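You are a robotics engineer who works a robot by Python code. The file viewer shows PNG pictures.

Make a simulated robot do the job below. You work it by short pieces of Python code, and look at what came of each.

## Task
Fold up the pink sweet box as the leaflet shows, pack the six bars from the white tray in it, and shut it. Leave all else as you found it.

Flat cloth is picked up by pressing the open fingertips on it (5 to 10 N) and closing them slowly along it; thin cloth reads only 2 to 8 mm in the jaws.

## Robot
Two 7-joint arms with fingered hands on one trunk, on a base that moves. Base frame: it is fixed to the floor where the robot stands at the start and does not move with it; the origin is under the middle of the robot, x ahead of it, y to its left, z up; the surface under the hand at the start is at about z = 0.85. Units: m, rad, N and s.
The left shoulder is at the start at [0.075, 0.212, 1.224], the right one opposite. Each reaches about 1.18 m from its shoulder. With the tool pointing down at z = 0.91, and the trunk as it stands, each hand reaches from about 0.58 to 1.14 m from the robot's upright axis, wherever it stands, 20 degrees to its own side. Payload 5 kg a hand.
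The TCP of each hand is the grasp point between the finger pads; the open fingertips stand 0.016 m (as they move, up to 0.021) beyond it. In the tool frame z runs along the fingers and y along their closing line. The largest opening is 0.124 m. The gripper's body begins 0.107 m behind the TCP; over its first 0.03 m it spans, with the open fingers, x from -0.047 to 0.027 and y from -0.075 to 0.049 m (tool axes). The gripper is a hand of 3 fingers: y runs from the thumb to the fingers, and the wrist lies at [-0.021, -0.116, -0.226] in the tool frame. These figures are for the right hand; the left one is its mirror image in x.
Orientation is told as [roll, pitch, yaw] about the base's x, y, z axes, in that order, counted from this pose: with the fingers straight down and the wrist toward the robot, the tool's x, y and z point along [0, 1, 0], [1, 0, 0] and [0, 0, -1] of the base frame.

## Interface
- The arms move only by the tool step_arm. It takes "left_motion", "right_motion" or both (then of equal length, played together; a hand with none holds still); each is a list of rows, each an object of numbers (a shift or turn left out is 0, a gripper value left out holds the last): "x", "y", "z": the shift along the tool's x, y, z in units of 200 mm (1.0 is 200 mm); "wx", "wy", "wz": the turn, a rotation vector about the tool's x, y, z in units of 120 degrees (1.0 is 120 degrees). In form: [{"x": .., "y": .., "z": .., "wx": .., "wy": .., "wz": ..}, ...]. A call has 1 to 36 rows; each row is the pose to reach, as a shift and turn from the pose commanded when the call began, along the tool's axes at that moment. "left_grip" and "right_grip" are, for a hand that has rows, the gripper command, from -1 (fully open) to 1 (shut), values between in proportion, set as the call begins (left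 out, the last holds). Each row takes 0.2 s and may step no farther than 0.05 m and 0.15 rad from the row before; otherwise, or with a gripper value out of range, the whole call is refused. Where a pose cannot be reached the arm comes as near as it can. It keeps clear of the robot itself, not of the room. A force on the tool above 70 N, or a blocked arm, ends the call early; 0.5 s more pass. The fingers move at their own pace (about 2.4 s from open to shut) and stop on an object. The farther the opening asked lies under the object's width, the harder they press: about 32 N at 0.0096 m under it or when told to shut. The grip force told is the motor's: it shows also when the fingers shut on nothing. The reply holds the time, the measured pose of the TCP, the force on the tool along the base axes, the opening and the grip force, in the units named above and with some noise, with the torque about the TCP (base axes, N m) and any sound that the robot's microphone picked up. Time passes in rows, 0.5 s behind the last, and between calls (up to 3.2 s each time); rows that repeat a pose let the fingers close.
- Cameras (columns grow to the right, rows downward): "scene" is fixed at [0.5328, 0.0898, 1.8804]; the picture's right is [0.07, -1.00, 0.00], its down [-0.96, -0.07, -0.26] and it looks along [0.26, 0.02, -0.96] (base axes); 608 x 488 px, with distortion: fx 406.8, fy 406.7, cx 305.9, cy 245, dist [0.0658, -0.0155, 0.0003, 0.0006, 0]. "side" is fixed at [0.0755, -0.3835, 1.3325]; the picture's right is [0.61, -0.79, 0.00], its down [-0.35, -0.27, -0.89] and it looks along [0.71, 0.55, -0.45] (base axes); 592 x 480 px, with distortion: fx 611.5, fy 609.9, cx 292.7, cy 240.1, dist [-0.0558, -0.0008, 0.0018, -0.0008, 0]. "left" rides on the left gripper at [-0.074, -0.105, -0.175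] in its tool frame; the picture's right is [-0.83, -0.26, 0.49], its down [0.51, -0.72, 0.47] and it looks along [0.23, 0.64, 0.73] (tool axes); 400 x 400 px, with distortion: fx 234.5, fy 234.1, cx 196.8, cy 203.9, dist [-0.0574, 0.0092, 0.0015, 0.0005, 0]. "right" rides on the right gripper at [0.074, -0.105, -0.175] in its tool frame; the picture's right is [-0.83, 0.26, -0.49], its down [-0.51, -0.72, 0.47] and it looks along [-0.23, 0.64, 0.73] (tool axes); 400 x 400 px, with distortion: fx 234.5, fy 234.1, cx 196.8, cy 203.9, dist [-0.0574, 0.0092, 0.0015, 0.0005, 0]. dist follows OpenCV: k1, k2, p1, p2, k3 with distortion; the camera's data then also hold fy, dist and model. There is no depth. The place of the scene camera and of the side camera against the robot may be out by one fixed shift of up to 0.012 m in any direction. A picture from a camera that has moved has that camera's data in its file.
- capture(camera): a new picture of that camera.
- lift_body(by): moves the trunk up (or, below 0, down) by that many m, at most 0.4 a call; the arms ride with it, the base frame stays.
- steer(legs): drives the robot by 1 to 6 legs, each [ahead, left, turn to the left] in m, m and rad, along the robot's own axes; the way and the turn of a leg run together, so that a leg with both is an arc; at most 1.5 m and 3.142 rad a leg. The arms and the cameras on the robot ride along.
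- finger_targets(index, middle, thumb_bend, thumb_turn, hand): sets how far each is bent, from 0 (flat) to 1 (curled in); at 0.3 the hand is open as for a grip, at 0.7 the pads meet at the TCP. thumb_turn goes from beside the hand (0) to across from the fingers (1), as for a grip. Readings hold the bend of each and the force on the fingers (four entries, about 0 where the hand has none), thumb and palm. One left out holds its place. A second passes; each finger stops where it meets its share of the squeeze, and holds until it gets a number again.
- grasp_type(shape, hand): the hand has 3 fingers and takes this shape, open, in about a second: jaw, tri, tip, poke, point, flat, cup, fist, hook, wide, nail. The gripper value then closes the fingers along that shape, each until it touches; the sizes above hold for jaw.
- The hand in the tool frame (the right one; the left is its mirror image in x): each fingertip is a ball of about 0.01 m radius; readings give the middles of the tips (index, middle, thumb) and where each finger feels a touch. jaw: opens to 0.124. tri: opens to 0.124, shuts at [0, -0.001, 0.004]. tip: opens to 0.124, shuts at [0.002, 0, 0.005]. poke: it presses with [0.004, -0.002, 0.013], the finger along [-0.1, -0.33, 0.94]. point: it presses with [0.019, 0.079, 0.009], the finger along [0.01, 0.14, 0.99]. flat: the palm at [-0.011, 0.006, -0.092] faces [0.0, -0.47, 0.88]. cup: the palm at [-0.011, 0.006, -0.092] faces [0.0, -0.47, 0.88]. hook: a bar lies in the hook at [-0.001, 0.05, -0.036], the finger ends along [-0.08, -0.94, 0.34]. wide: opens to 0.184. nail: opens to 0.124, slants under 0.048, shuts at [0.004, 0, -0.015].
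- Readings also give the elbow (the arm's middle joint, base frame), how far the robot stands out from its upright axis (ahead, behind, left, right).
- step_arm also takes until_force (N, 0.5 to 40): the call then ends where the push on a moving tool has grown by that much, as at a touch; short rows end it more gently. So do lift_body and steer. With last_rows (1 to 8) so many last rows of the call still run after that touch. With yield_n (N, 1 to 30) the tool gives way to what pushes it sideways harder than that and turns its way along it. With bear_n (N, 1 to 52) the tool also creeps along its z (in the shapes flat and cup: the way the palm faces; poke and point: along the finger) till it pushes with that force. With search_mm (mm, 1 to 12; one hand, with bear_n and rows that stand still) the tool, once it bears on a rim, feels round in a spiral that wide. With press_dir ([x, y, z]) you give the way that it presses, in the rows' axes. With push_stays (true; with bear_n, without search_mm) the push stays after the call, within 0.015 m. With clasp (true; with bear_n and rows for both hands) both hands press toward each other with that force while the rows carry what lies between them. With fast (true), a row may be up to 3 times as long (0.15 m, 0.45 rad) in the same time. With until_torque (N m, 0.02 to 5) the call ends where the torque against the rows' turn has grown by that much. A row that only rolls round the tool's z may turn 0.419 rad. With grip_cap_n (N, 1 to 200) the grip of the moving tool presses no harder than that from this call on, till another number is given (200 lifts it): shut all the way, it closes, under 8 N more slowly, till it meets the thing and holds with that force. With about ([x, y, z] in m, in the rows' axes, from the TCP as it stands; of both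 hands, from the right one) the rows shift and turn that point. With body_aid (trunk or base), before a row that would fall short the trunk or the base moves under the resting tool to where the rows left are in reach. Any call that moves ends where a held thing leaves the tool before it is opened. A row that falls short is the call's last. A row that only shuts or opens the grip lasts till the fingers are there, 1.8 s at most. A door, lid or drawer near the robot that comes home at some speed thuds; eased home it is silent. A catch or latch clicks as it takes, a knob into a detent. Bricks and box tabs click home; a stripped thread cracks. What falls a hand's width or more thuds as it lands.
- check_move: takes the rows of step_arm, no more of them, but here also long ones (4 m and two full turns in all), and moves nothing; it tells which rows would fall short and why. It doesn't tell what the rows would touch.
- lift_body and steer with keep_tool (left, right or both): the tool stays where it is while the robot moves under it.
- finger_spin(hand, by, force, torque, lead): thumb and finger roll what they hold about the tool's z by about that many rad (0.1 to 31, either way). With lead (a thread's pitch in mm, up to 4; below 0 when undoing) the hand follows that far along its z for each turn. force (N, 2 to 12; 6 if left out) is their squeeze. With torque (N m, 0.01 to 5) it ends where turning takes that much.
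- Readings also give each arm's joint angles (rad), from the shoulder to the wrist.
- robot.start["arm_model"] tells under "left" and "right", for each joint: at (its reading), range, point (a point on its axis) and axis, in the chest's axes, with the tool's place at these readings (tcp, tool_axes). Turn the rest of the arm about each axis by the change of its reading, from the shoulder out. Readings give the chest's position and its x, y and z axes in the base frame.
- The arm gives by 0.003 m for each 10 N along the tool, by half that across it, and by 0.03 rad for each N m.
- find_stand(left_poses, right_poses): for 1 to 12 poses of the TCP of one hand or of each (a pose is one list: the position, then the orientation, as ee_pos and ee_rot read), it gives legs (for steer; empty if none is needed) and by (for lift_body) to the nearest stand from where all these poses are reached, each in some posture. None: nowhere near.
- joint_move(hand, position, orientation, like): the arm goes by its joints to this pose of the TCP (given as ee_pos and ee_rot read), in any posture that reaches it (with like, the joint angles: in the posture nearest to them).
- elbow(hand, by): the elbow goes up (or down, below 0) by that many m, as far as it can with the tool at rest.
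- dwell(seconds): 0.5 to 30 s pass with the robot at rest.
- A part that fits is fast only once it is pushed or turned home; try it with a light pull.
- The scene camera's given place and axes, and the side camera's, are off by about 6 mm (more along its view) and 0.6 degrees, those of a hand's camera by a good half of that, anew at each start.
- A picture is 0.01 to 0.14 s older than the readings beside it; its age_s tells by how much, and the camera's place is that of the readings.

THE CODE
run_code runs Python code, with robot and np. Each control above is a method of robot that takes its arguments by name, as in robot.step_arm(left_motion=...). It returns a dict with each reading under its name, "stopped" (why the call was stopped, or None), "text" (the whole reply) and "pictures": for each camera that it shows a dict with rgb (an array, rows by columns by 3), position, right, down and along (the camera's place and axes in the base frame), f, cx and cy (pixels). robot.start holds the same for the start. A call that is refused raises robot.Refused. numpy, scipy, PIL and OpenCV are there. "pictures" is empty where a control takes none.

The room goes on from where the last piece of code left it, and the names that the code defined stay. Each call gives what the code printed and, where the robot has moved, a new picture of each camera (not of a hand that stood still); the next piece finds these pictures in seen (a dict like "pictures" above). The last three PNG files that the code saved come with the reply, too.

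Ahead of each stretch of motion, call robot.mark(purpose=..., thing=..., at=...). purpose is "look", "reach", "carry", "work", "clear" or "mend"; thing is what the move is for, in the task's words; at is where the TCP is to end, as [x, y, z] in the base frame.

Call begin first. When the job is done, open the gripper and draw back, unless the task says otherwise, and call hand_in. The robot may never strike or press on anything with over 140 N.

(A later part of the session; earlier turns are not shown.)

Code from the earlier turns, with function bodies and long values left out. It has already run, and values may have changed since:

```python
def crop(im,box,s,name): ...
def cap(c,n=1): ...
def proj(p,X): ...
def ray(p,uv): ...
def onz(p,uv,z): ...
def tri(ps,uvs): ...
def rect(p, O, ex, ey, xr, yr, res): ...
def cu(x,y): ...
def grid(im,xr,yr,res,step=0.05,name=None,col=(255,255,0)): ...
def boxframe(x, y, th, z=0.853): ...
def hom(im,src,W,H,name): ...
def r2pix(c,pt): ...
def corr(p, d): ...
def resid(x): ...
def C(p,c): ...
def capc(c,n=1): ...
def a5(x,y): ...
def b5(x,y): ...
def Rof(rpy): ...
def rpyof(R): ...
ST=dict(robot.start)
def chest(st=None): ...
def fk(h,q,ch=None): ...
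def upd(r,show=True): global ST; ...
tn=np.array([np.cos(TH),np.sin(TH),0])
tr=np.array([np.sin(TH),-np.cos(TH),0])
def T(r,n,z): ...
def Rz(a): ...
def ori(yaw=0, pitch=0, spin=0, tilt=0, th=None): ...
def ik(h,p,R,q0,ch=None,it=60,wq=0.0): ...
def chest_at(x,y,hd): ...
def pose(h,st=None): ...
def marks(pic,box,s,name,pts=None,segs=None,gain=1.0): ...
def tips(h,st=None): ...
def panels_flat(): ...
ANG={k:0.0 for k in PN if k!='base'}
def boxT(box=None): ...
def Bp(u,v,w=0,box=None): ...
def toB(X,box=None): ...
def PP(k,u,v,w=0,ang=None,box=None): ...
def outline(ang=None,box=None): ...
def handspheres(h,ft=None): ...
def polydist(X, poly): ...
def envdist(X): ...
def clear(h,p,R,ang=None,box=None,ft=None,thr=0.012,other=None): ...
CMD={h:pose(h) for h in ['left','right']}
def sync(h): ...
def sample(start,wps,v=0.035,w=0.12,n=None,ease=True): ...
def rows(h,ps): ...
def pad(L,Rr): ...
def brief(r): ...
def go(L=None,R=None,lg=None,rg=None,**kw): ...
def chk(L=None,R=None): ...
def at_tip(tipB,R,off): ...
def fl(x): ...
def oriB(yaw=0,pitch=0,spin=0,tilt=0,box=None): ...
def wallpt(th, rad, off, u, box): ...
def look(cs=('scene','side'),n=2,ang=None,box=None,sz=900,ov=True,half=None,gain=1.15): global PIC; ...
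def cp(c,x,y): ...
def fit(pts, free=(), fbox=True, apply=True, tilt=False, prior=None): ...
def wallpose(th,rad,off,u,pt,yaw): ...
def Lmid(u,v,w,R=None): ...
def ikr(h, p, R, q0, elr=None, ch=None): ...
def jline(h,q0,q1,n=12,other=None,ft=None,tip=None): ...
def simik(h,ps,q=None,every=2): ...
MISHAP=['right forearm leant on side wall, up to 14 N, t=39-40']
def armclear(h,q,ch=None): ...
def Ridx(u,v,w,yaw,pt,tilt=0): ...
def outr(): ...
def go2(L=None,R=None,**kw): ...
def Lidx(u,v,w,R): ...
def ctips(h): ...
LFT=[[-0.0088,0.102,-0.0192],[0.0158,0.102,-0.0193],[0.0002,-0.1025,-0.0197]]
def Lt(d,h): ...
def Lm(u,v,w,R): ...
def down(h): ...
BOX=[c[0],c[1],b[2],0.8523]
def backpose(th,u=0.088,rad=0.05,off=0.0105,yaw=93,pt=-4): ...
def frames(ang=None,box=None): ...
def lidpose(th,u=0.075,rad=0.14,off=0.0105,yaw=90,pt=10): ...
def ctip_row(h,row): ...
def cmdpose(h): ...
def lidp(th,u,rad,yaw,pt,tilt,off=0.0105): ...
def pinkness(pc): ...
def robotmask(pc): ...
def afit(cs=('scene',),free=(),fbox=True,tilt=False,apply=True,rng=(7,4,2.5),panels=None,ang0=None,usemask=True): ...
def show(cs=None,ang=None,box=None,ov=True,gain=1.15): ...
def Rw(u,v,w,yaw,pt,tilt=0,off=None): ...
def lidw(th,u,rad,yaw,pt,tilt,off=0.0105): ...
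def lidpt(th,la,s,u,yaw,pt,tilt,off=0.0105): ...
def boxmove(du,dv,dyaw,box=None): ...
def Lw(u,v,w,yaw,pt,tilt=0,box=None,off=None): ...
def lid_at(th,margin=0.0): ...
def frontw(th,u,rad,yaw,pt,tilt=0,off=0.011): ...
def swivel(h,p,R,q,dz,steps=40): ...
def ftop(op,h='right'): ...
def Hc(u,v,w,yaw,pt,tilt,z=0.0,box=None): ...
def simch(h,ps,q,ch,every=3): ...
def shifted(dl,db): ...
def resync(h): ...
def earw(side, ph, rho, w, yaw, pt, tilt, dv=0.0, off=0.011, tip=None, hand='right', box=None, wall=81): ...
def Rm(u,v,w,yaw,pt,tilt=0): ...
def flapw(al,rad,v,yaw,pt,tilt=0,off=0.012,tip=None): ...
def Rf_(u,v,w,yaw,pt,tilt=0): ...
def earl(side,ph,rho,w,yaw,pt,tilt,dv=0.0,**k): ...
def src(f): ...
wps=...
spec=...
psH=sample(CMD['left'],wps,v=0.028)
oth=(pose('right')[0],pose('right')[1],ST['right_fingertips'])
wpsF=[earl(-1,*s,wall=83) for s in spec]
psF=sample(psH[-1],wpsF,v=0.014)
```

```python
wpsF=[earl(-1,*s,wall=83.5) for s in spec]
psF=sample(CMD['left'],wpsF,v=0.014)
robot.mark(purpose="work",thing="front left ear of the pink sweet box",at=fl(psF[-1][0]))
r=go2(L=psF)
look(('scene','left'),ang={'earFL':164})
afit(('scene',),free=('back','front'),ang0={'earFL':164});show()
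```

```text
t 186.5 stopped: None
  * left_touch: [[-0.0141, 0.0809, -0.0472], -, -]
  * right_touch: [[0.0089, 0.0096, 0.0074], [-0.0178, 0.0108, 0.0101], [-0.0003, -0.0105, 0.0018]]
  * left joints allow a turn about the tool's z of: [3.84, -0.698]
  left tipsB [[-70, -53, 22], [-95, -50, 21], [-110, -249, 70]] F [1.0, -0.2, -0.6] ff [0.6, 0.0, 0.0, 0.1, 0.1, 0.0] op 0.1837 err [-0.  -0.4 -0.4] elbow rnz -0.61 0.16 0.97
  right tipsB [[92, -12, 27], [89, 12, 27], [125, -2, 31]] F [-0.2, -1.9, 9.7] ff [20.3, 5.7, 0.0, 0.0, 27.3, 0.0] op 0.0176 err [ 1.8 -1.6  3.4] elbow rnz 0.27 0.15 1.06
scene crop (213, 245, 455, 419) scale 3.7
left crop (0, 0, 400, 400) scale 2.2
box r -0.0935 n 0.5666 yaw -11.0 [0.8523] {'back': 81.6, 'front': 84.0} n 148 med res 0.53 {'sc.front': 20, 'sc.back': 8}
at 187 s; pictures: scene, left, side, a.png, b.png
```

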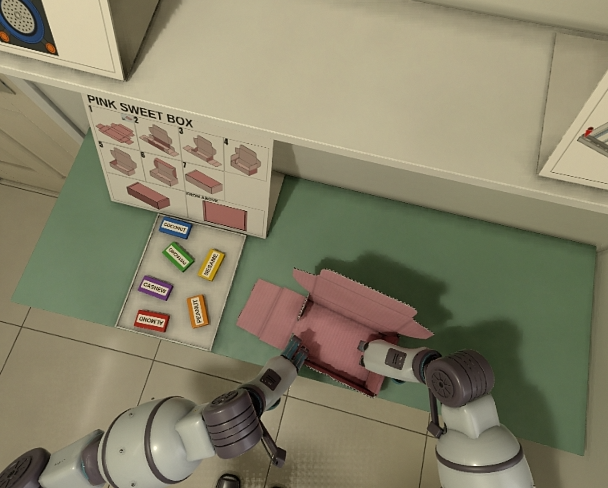

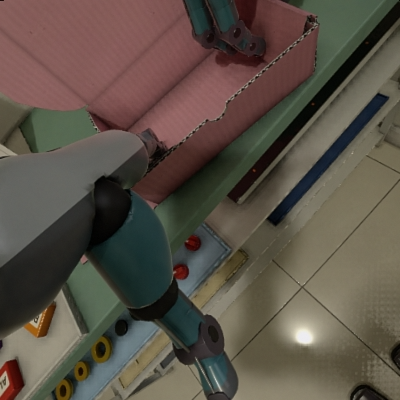

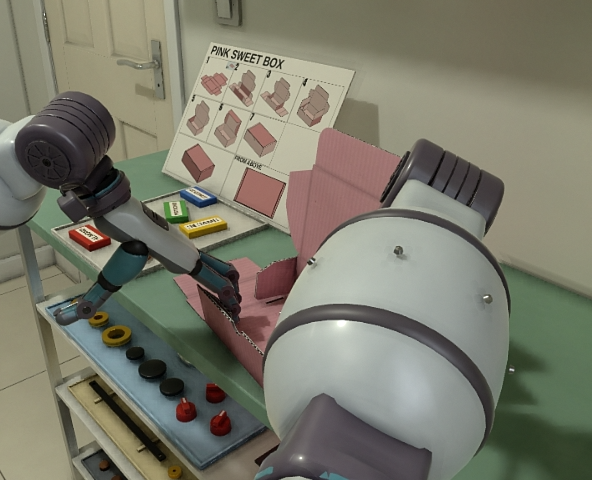

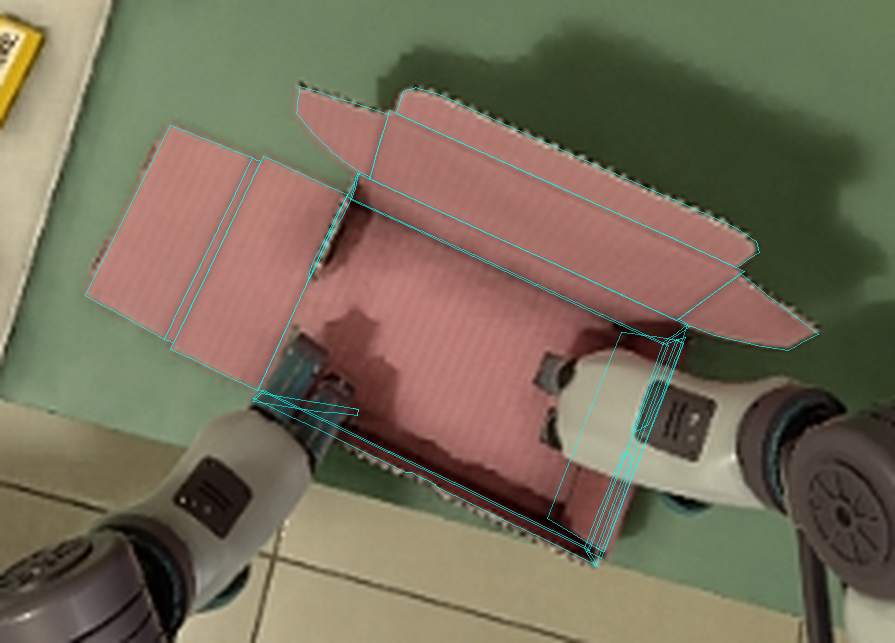

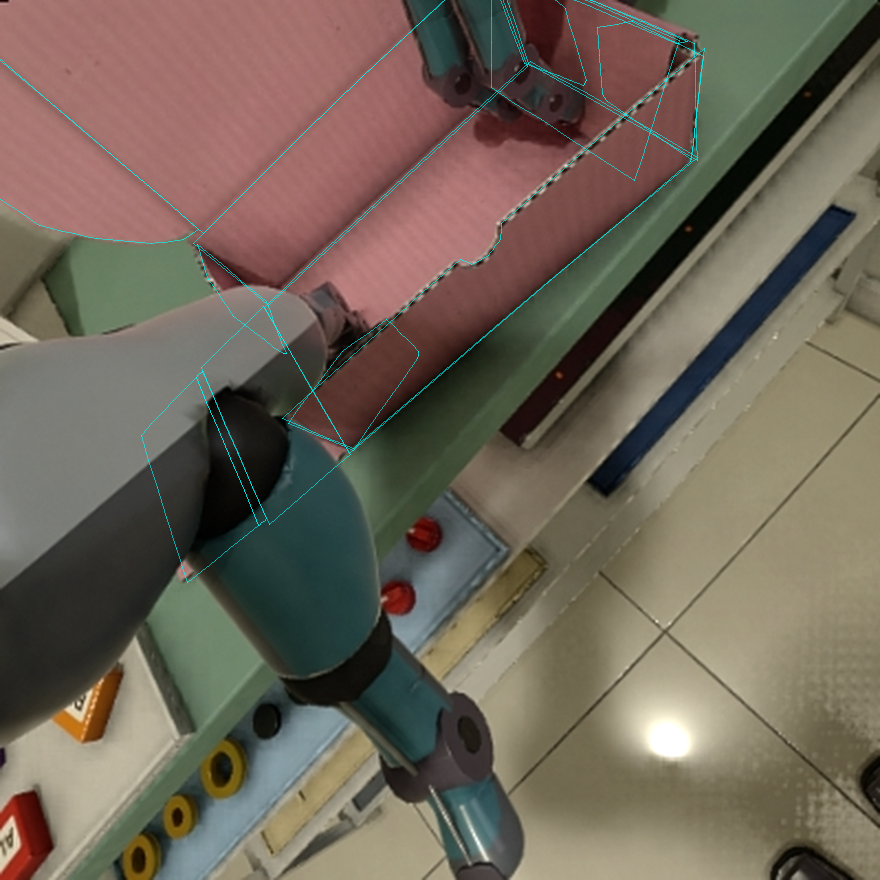

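```python
pl=capc('left',6);pr=capc('right',6);psc=capc('scene',6)
marks(pl,(170,0,340,110),6,'a.png',gain=1.7)
marks(pr,(0,0,400,400),2.4,'b.png',gain=1.5)
marks(psc,(345,320,415,405),10,'c.png',gain=1.5)
```

```text
at 187 s; pictures: a.png, b.png, c.png
```

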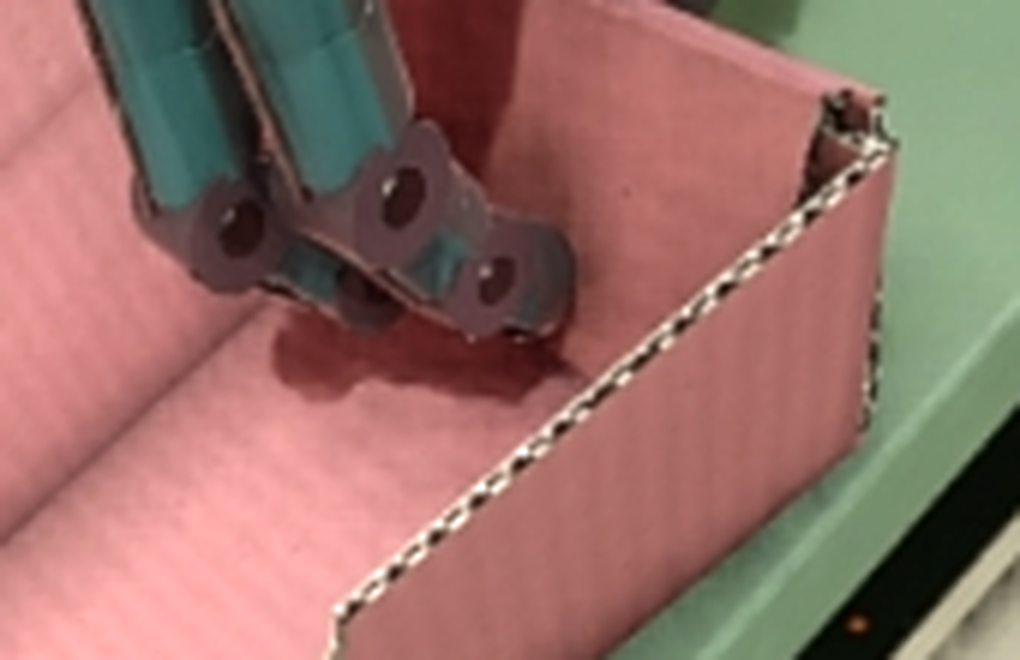

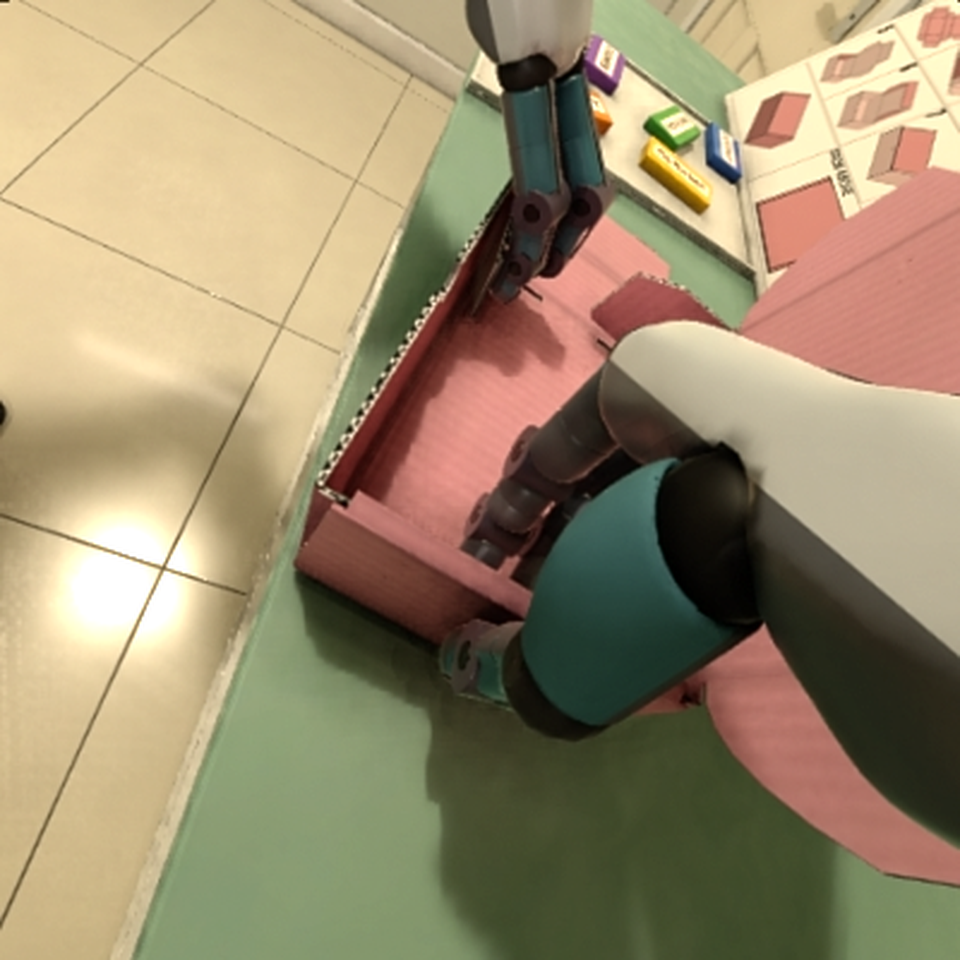

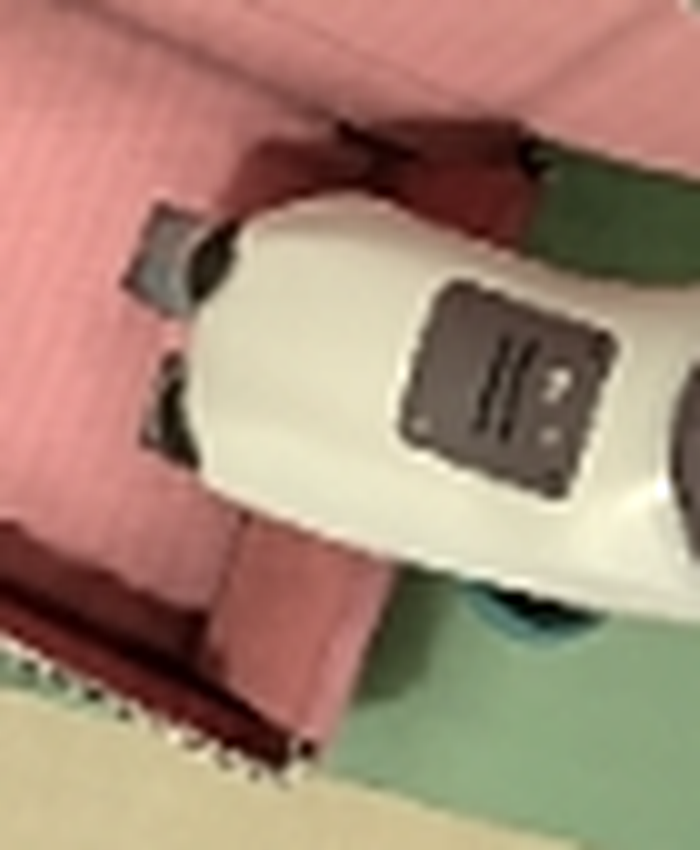

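```python
def cpx(box,s,x,y): return (box[0]+x/s-0.5,box[1]+y/s-0.5)
bs=(345,320,415,405)
for x,y,w in[(243,510,.002),(228,570,.002),(205,650,.002),(395,565,.064),(322,762,.064),(372,560,.064),(303,745,.064),(530,215,.064)]:
    print((x,y),np.round(toB(onz(psc,cpx(bs,10,x,y),0.8523+w))*1000,1))
bl=(170,0,340,110)
print('left cam')
for x,y,w in[(585,378,.001),(545,345,.001),(260,310,0),(862,440,0)]:
    print((x,y),np.round(toB(onz(pl,cpx(bl,6,x,y),0.8523+w))*1000,1))
A={'sideR':91,'spineR':80,'innerR':88,'earFL':164,'front':84}
marks(pl,(170,0,340,110),6,'a.png',gain=1.7,segs=outline(A))
marks(pr,(110,170,240,280),7.5,'b.png',gain=1.5,segs=outline(A))
marks(pr,(110,170,240,280),7.5,'c.png',gain=1.5)
```

```text
(243, 510) [[ 91.2 -25.8   2. ]]
(228, 570) [[ 93.  -39.8   2. ]]
(205, 650) [[ 94.8 -58.6   2. ]]
(395, 565) [[116.8 -24.6  64. ]]
(322, 762) [[117.2 -69.5  64. ]]
(372, 560) [[111.8 -25.8  64. ]]
(303, 745) [[112.1 -68.   64. ]]
(530, 215) [[117.1  58.9  64. ]]
left cam
(585, 378) [[ 94.6 -13.7   1. ]]
(545, 345) [[96.   0.6  1. ]]
(260, 310) [[68.2 71.9  0. ]]
(862, 440) [[113.3 -68.9   0. ]]
at 187 s; pictures: a.png, b.png, c.png
```

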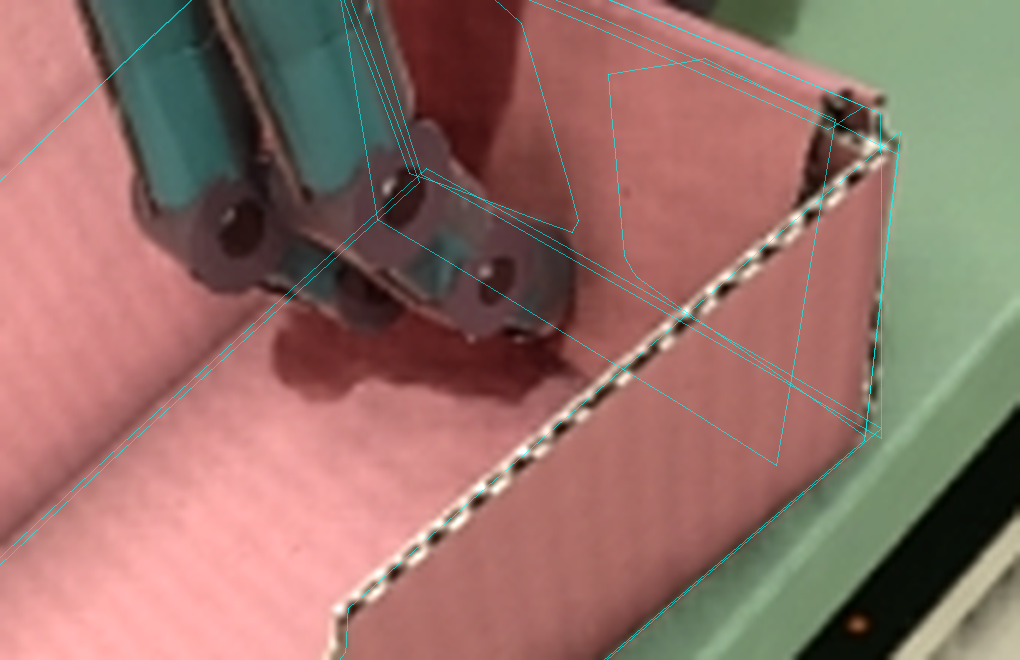

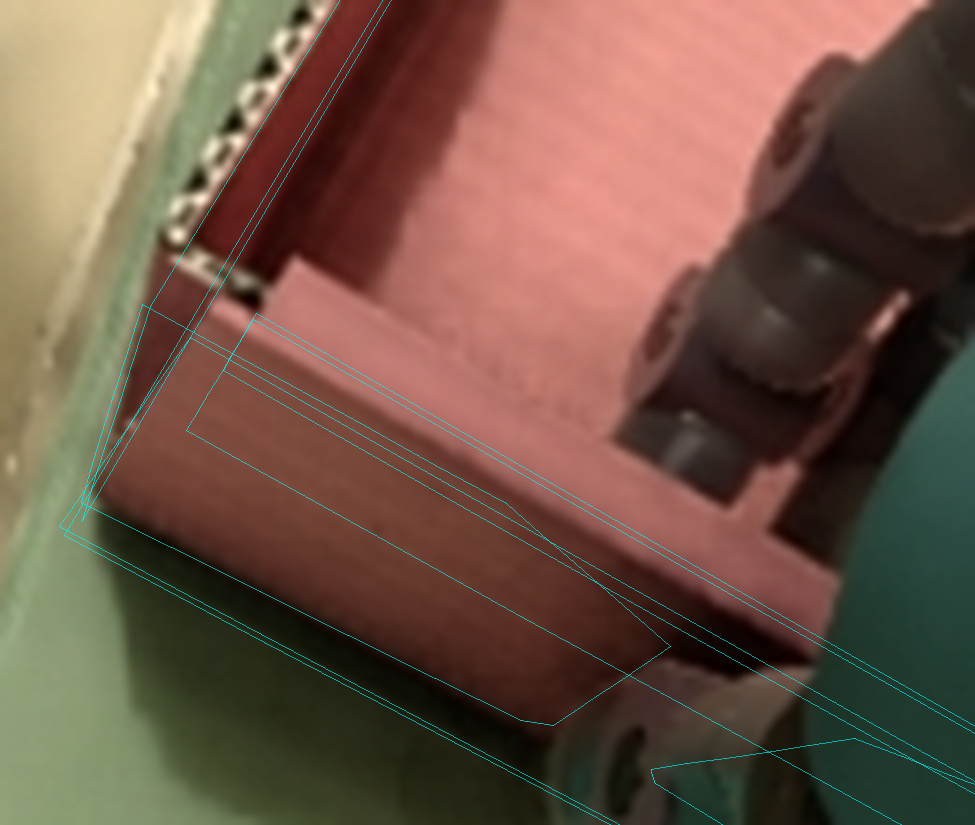

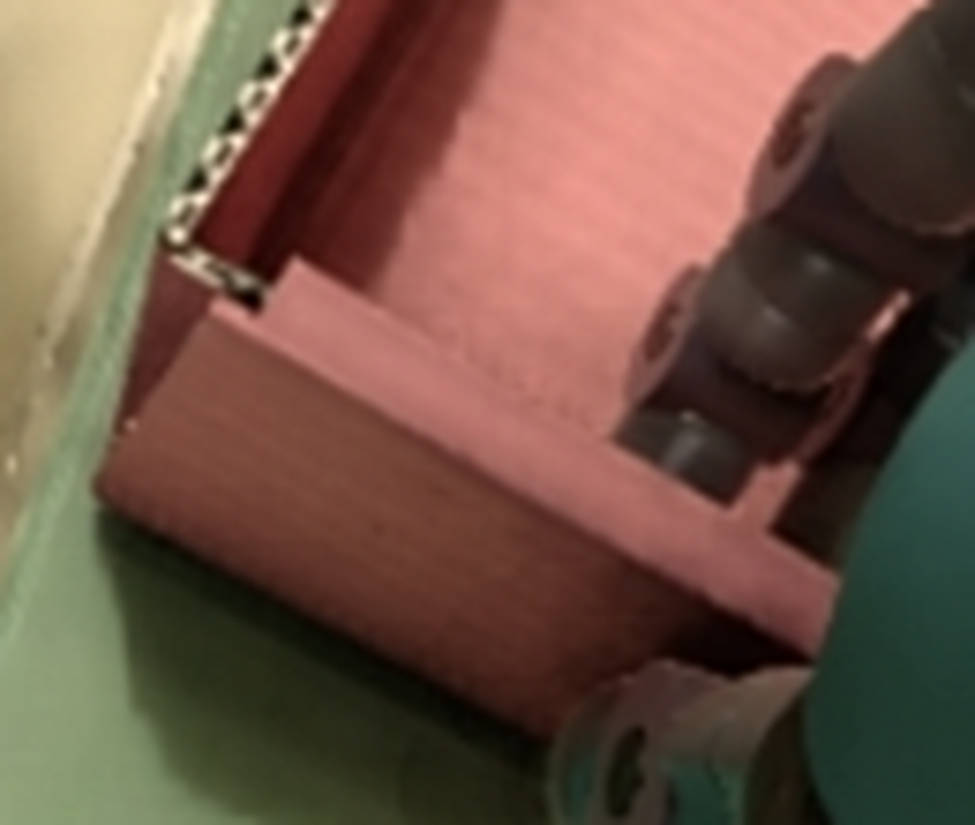

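```python
ANG['earFL']=88
def showc(h,p,R,ft,ang=None,**k):
    print(np.round(toB(p+np.array(ft)@R.T)*1000).astype(int).tolist(),clear(h,p,R,ang=ang,ft=ft,other=oth,**k))
oth=(pose('right')[0],pose('right')[1],ST['right_fingertips'])
up={'back':90,'front':90}
for tilt in(-55,-62,-68):
  for pt in(0,6):
    print('tilt',tilt,'pt',pt)
    P=Hc(-0.101,0.0,0.041,0,pt,tilt)
    showc('left',*P,ftop(0.14,'left'),ang=up)
    P2=Hc(-0.092,-0.005,0.036,0,pt,tilt)
    showc('left',*P2,LFT)
    q,e,pts,mg=ik('left',*P,ST['left_joint angles']);print(np.round(q,2),round(e,4),'el %.2f %.2f %.2f'%(pts[3]@tr,pts[3]@tn,pts[3][2]),armclear('left',q))
```

```text
tilt -55 pt 0
[[-97, 80, 49], [-111, 80, 29], [-103, -80, 42]] {'thumb-front': -7.3, 'index-back': -1.9, 'middle-back': -0.7, 'index-lid': 0.3, 'index-dustL': -5.7, 'index-earBL': -1.6, 'middle-earBL': -0.3, 'thumb-earFL': -7.3}
[[-103, 97, 54], [-117, 97, 34], [-108, -107, 47]] {'thumb-front': 7.2, 'index-back': 3.7, 'middle-back': 11.0, 'index-lid': 5.6, 'index-dustL': -5.7, 'index-earBL': 4.7, 'middle-earBL': 11.0, 'thumb-earFL': 7.3}
[ 0.58  0.31 -0.45  1.61  1.09 -0.9   0.44] 0.0 el -0.59 0.11 0.94 {'table': 0.048, 'tray': 0.027}
tilt -55 pt 6
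[[-104, 79, 54], [-118, 79, 33], [-96, -80, 37]] {'thumb-front': -11.2, 'index-back': -2.8, 'middle-back': -0.5, 'index-lid': -0.7, 'index-dustL': -6.0, 'index-earBL': -2.4, 'middle-earBL': -0.5, 'thumb-earFL': -11.2}
[[-111, 94, 60], [-126, 94, 40], [-99, -109, 41]] {'thumb-front': 4.7, 'index-back': 2.9, 'middle-back': 10.7, 'index-lid': 5.6, 'index-dustL': -7.0, 'index-earBL': 3.9, 'middle-earBL': 10.7, 'thumb-earFL': 5.0}
[ 0.53  0.32 -0.46  1.66  1.   -0.79  0.51] 0.0 el -0.59 0.09 0.93 {'tray': 0.037}
tilt -62 pt 0
[[-98, 80, 49], [-110, 80, 27], [-103, -80, 42]] {'thumb-front': -7.0, 'index-back': -1.8, 'middle-back': -0.7, 'index-lid': 1.2, 'index-dustL': -0.2, 'index-earBL': -1.8, 'middle-earBL': 0.2, 'thumb-earFL': -6.8}
[[-105, 97, 53], [-116, 97, 31], [-109, -108, 45]] {'thumb-front': 9.0, 'index-back': 4.3, 'middle-back': 11.4, 'index-lid': 6.9, 'index-dustL': -0.0, 'index-earBL': 4.8, 'middle-earBL': 11.4, 'thumb-earFL': 9.0}
[ 0.56  0.29 -0.42  1.56  1.24 -0.86  0.35] 0.0 el -0.58 0.10 0.93 {'table': 0.033, 'tray': 0.013}
tilt -62 pt 6
[[-105, 79, 53], [-117, 79, 31], [-96, -80, 38]] {'thumb-front': -10.8, 'index-back': -2.8, 'middle-back': -0.8, 'index-lid': 1.0, 'index-dustL': -1.7, 'index-earBL': -2.8, 'middle-earBL': -0.8, 'thumb-earFL': -10.8}
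[[-114, 94, 58], [-126, 94, 36], [-100, -109, 40]] {'thumb-front': 6.7, 'index-back': 3.7, 'middle-back': 11.4, 'index-lid': 7.2, 'index-dustL': -1.2, 'index-earBL': 4.2, 'middle-earBL': 11.4, 'thumb-earFL': 6.7}
[ 0.51  0.31 -0.43  1.62  1.16 -0.74  0.42] 0.0 el -0.59 0.08 0.92 {'table': 0.044, 'tray': 0.026}
tilt -68 pt 0
[[-99, 80, 50], [-108, 80, 27], [-103, -80, 42]] {'thumb-front': -7.0, 'index-back': -1.6, 'middle-back': -0.7, 'index-lid': 1.8, 'index-dustL': 2.0, 'index-earBL': -1.6, 'middle-earBL': 0.2, 'thumb-earFL': -6.9}
[[-107, 97, 51], [-116, 97, 29], [-110, -108, 43]] {'wrist-tray': 11.9, 'thumb-front': 10.5, 'index-back': 5.6, 'middle-back': 11.7, 'index-lid': 8.5, 'index-dustL': 4.7, 'index-earBL': 5.6, 'middle-earBL': 11.7, 'thumb-earFL': 10.5}
[ 0.54  0.27 -0.39  1.52  1.37 -0.84  0.27] 0.0 el -0.57 0.10 0.93 {'table': 0.021, 'tray': 0.002}
tilt -68 pt 6
[[-106, 79, 53], [-116, 79, 30], [-95, -80, 39]] {'wrist-tray': 11.9, 'thumb-front': -10.3, 'index-back': -2.8, 'middle-back': -1.1, 'index-lid': 2.2, 'index-dustL': 0.8, 'index-earBL': -2.8, 'middle-earBL': -1.1, 'thumb-earFL': -10.3}
[[-116, 94, 55], [-126, 94, 33], [-100, -109, 39]] {'wrist-tray': 6.9, 'thumb-front': 8.4, 'index-back': 5.3, 'middle-back': 11.7, 'index-lid': 8.9, 'index-dustL': 3.9, 'index-earBL': 5.4, 'middle-earBL': 11.7, 'thumb-earFL': 8.4}
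[ 0.5   0.29 -0.41  1.58  1.31 -0.71  0.33] 0.0001 el -0.58 0.08 0.92 {'table': 0.034, 'tray': 0.016}
at 187 s; pictures: none, as the robot has not moved
```

```python
def Lop(u,v,w,yaw,pt,tilt,op,i=0): return Lw(u,v,w,yaw,pt,tilt,off=ftop(op,'left')[i])
for yaw,pt,tilt in[(0,0,-55),(7,0,-55),(7,0,-58),(10,-3,-55),(7,0,-50)]:
    print(yaw,pt,tilt)
    P=Lop(-0.104,0.081,0.041,yaw,pt,tilt,0.15)
    showc('left',*P,ftop(0.15,'left'),ang=up)
    showc('left',*P,LFT)
    print('bulge wide',np.round(toB(P[0]+P[1]@[0,-0.0772,-0.0215])*1000))
    q,e,pts,mg=ik('left',*P,ST['left_joint angles']);print(np.round(q,2),round(e,4),'el %.2f %.2f %.2f'%(pts[3]@tr,pts[3]@tn,pts[3][2]),armclear('left',q))
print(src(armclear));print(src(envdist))
```

```text
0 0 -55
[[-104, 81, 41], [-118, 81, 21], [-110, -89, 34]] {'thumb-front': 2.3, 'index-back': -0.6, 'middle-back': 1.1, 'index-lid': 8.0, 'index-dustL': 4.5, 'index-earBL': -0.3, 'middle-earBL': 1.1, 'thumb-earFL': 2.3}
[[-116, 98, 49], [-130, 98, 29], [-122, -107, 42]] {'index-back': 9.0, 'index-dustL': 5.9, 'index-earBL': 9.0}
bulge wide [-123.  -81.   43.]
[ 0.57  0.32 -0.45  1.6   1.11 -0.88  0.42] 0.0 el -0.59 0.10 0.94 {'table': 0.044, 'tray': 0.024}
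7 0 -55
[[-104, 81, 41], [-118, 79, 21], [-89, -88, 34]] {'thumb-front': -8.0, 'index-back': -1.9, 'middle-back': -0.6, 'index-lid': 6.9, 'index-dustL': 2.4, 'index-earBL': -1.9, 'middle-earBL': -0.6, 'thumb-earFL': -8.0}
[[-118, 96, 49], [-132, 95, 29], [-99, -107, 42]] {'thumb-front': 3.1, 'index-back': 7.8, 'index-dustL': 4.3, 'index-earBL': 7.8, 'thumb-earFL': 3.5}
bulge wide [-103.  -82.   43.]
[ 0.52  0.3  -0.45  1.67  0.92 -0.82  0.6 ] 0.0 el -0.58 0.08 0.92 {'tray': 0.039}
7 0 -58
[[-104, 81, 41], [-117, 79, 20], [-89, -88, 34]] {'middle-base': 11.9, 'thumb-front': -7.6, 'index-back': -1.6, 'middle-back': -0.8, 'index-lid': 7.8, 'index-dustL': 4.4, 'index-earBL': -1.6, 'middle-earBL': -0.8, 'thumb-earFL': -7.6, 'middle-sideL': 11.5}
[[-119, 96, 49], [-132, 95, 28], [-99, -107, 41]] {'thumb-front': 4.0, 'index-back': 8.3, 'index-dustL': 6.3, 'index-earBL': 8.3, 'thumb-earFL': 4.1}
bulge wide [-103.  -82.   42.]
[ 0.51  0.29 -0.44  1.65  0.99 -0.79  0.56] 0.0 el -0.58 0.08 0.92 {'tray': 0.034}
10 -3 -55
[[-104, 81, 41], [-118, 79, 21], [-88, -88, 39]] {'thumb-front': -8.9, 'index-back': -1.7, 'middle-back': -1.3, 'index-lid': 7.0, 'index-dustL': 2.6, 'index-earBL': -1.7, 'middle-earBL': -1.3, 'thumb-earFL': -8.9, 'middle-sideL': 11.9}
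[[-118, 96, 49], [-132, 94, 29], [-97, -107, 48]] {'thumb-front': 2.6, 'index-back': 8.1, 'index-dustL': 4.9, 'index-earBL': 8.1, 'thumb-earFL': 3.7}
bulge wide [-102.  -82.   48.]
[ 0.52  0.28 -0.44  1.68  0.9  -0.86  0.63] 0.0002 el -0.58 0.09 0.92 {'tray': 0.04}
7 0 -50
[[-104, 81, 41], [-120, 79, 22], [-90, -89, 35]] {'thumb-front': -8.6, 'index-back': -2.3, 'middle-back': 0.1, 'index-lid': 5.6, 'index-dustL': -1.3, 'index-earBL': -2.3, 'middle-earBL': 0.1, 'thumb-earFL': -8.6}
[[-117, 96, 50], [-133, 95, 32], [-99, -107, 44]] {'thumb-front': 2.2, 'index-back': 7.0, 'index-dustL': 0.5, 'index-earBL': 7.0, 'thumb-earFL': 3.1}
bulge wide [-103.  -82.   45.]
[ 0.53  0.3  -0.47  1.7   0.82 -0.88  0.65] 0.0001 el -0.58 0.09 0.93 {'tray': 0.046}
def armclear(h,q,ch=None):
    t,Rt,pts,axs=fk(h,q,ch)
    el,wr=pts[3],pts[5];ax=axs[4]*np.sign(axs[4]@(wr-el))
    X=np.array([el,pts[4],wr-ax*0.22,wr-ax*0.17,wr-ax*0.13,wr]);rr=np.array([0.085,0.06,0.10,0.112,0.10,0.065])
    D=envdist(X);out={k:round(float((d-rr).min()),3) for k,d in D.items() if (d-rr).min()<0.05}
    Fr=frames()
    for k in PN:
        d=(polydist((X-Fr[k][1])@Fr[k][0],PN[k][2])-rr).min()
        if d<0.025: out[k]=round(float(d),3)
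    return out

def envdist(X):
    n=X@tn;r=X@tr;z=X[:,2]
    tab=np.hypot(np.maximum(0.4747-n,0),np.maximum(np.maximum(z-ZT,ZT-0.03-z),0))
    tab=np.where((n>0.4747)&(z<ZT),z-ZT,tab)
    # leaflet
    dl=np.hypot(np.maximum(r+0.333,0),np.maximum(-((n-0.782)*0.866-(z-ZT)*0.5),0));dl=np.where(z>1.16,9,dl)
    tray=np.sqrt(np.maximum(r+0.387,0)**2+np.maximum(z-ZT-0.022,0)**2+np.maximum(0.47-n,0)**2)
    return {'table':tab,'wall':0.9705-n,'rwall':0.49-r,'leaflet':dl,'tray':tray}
at 187 s; pictures: none, as the robot has not moved
```

```python
PSQ=Lop(-0.104,0.081,0.040,7,0,-56,0.15)
def shB(P,du=0,dv=0,dw=0): return (P[0]+Bp(du,dv,dw)-Bp(0,0,0),P[1])
wps=[earl(-1,135,.049,.023,6,-12,2,.0,wall=84),Lw(-0.125,-0.026,0.027,-3,-9,-6),Lw(-0.152,-0.01,0.036,-1,-7,-16),Lw(-0.166,0.04,0.045,3,-3,-38),shB(PSQ,-0.034,-0.004,0.0)+(0.022,),shB(PSQ,-0.016,0,0)+(0.014,),PSQ+(0.012,)]
psS=sample(CMD['left'],wps,v=0.026)
for p,R in psS: showc('left',p,R,LFT)
print(len(psS)); simik('left',psS,every=2)
```

```text
[[-79, -39, 22], [-104, -35, 22], [-115, -235, 69]] {'middle-earFL': 0.4}
[[-100, -27, 24], [-124, -25, 23], [-128, -226, 63]] {'index-earFL': 3.8, 'middle-earFL': -2.5}
[[-128, -25, 28], [-153, -24, 25], [-151, -226, 58]] {'index-earFL': 1.6}
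[[-146, -16, 34], [-170, -15, 28], [-167, -218, 58]] {}
[[-156, -3, 38], [-179, -3, 30], [-173, -206, 57]] {}
[[-161, 10, 41], [-183, 10, 30], [-174, -194, 54]] {}
[[-164, 24, 43], [-185, 23, 30], [-173, -180, 51]] {}
[[-166, 38, 45], [-185, 37, 30], [-170, -166, 49]] {}
[[-166, 56, 46], [-184, 55, 30], [-163, -149, 46]] {}
[[-161, 77, 48], [-177, 75, 29], [-151, -127, 44]] {}
[[-154, 91, 48], [-168, 89, 28], [-136, -113, 41]] {}
[[-142, 95, 48], [-156, 93, 28], [-123, -109, 41]] {}
[[-130, 97, 48], [-144, 95, 28], [-111, -107, 41]] {'thumb-front': 11.3, 'thumb-earFL': 11.3}
[[-122, 97, 48], [-136, 95, 28], [-103, -107, 41]] {'thumb-front': 5.7, 'index-back': 10.2, 'index-dustL': 8.2, 'index-earBL': 10.2, 'thumb-earFL': 5.8}
[[-118, 96, 48], [-132, 95, 28], [-99, -107, 41]] {'thumb-front': 3.5, 'index-back': 8.1, 'index-dustL': 5.7, 'index-earBL': 8.1, 'thumb-earFL': 3.6}
15
0 [ 0.73  0.38 -0.84  1.98  0.44 -1.64  0.64] 0.0 el -0.61 0.16 0.97 {}
2 [ 0.66  0.46 -0.74  2.    0.47 -1.5   0.67] 0.0 el -0.64 0.13 0.97 {}
4 [ 0.59  0.49 -0.61  1.96  0.62 -1.31  0.66] 0.0 el -0.66 0.10 0.97 {}
6 [ 0.55  0.48 -0.52  1.88  0.75 -1.14  0.63] 0.0 el -0.66 0.09 0.96 {}
8 [ 0.52  0.42 -0.46  1.78  0.88 -0.98  0.59] 0.0 el -0.64 0.08 0.94 {}
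10 [ 0.51  0.34 -0.42  1.67  1.   -0.84  0.54] 0.0 el -0.60 0.08 0.93 {'tray': 0.039}
12 [ 0.51  0.3  -0.43  1.66  0.97 -0.82  0.56] 0.0002 el -0.58 0.08 0.92 {'tray': 0.036}
14 [ 0.51  0.29 -0.44  1.66  0.94 -0.82  0.58] 0.0 el -0.58 0.08 0.92 {'tray': 0.037}
at 187 s; pictures: none, as the robot has not moved
```

```python
robot.mark(purpose="reach",thing="front and back walls of the pink sweet box",at=fl(psS[-1][0]))
r=go2(L=psS)
look(('scene','left','right'))
afit(('scene',),free=('back','front'));show()
```

```text
t 190.0 stopped: None
  * left_touch: [-, -, [-0.0018, -0.0731, -0.0275]]
  * right_touch: [[0.0092, 0.0096, 0.0057], [-0.018, 0.0107, 0.01], [0.0004, -0.0112, 0.0019]]
  * left joints allow a turn about the tool's z of: [3.142, -2.618]
  left tipsB [[-120, 96, 48], [-133, 94, 27], [-105, -110, 40]] F [0.5, 8.0, 0.7] ff [0.1, 0.0, 0.0, 0.0, 7.4, 0.1] op 0.1837 err [0.9 3.5 0.2] elbow rnz -0.58 0.09 0.93
  right tipsB [[92, -11, 25], [88, 13, 26], [124, -2, 32]] F [-0.9, -4.0, 9.3] ff [18.4, 5.8, 0.0, 0.1, 28.7, 0.0] op 0.0186 err [ 2.6 -1.1  2.7] elbow rnz 0.27 0.15 1.06
scene crop (213, 245, 455, 419) scale 3.7
left crop (0, 0, 400, 400) scale 2.2
right crop (0, 0, 400, 400) scale 2.2
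box r -0.0905 n 0.5638 yaw -10.4 [0.8523] {'back': 81.1, 'front': 85.8} n 118 med res 0.55 {'sc.front': 29, 'sc.back': 8}
at 190 s; pictures: scene, left, side, a.png, b.png, c.png
```

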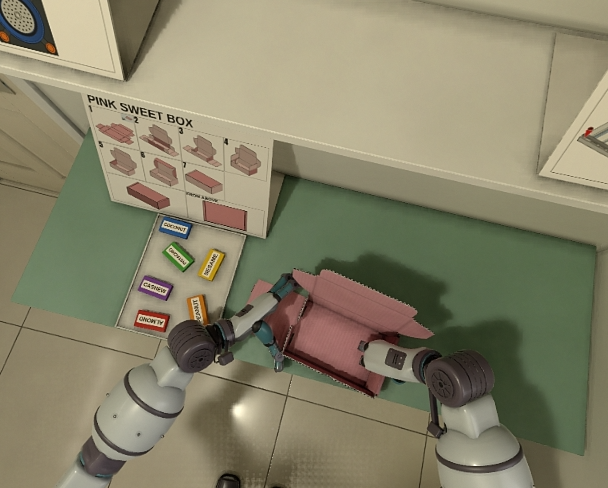

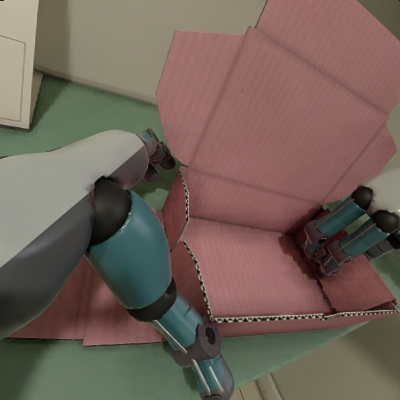

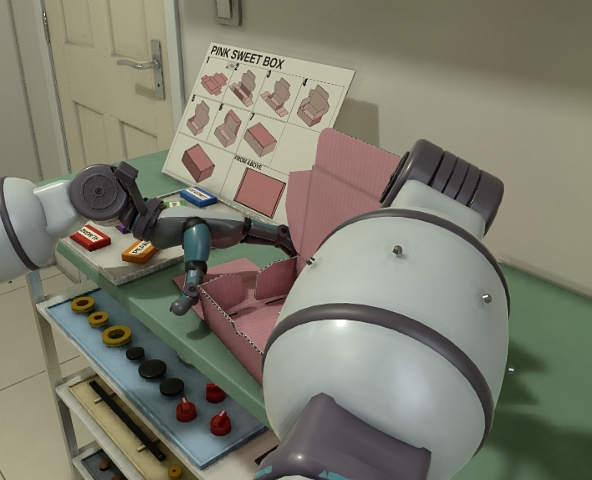

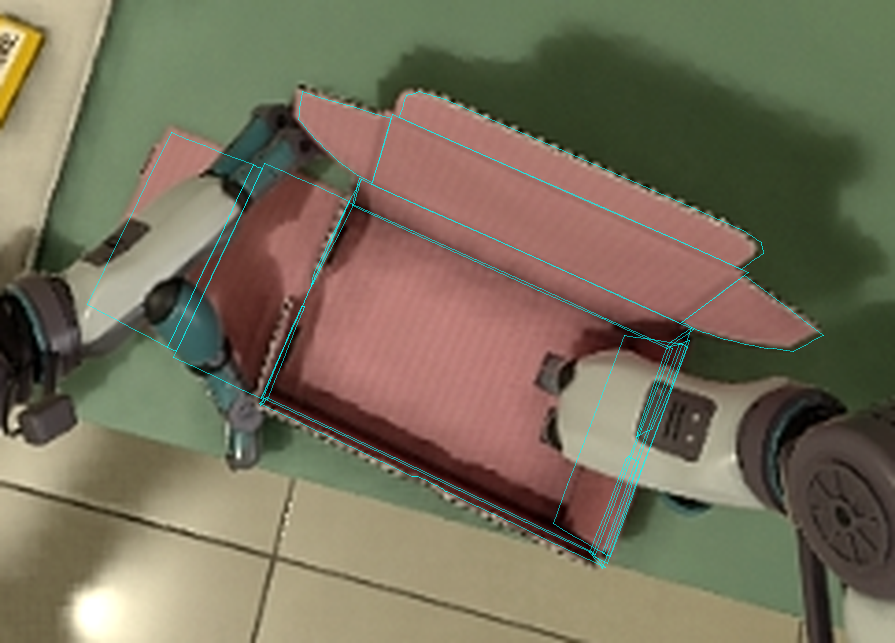

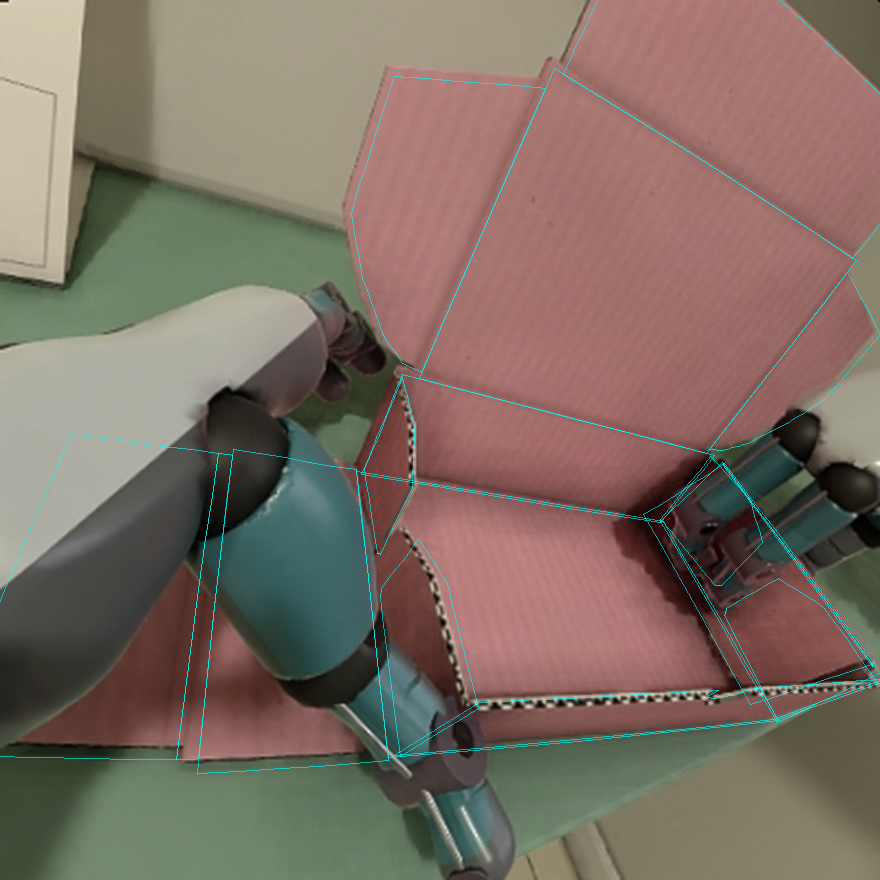

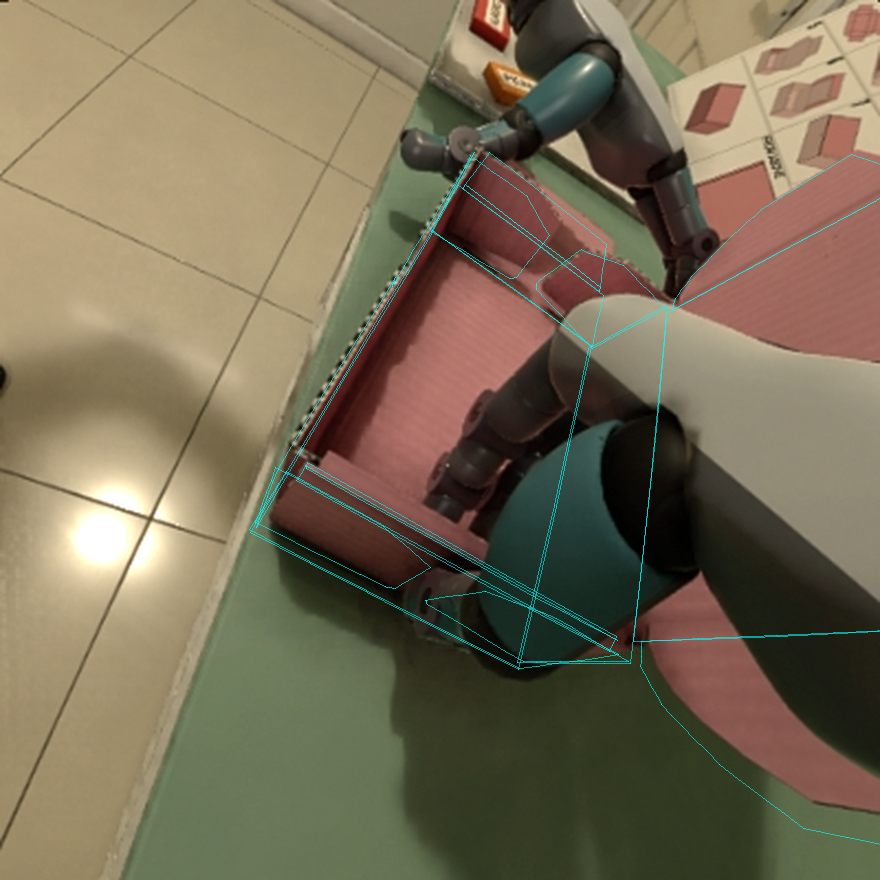

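```python
MISHAP.append('left thumb joint pushed the front-left corner with 8 N (box shifted 3 mm)')
PSQ=Lop(-0.106,0.082,0.040,2.5,0,-56,0.15)
showc('left',*PSQ,ftop(0.15,'left'),ang=up); showc('left',*PSQ,LFT)
ps=sample(CMD['left'],[PSQ],n=3,ease=False)+[PSQ]*4
robot.mark(purpose="work",thing="front and back walls of the pink sweet box",at=fl(PSQ[0]))
r=go2(L=ps,R=[CMD['right']]*len(ps),lg=-0.45,rg=0.75,grip_cap_n=8)
print(ST['left_grip force'] if 'left_grip force' in ST else [k for k in ST if 'grip' in k])
look(('scene','left','right'))
afit(('scene',),free=('back','front'));show()
```

```text
[[-106, 82, 40], [-120, 81, 19], [-104, -88, 33]] {'middle-table': 11.6, 'thumb-front': -1.6, 'index-back': 0.1, 'middle-back': 2.1, 'index-lid': 10.2, 'index-dustL': 6.6, 'index-earBL': 0.1, 'middle-earBL': 2.1, 'thumb-earFL': -1.6, 'middle-sideL': 11.9}
[[-119, 98, 48], [-133, 98, 28], [-116, -106, 41]] {'index-back': 10.4, 'index-dustL': 7.8, 'index-earBL': 10.4}
t 191.9 stopped: None
  * left_mean force: [0.41, 2.11, 0.48]
  * left_touch: [[-0.0097, 0.0697, -0.0141], -, [-0.0044, -0.0749, -0.0177]]
  * right_mean force: [-0.34, -1.47, 2.9]
  * right_touch: [[0.0079, 0.0111, 0.0077], [-0.017, 0.0112, 0.008], [-0.0001, -0.0123, 0.0019]]
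  * left joints allow a turn about the tool's z of: [2.967, -2.793]
  * right joints allow a turn about the tool's z of: [3.491, -2.443]
  left tipsB [[-105, 78, 39], [-117, 78, 18], [-112, -96, 36]] F [0.7, 2.4, 1.2] ff [2.2, 0.0, 0.1, 0.0, 2.4, 0.0] op 0.1592 err [1.5 0.2 0.4] elbow rnz -0.59 0.09 0.93
  right tipsB [[85, -11, 21], [84, 13, 21], [125, -3, 28]] F [0.9, -0.9, 2.1] ff [1.3, 0.3, 0.0, 0.1, 2.6, 0.0] op 0.0219 err [ 0.9 -1.5 -0.8] elbow rnz 0.27 0.14 1.06
['left_gripper_force', 'right_gripper_force']
scene crop (214, 247, 457, 420) scale 3.7
left crop (0, 0, 400, 400) scale 2.2
right crop (0, 0, 400, 400) scale 2.2
box r -0.0878 n 0.5575 yaw -9.7 [0.8523] {'back': 88.4, 'front': 89.7} n 118 med res 0.27 {'sc.front': 29, 'sc.back': 1}
at 192 s; pictures: scene, right, left, side, a.png, b.png, c.png
```

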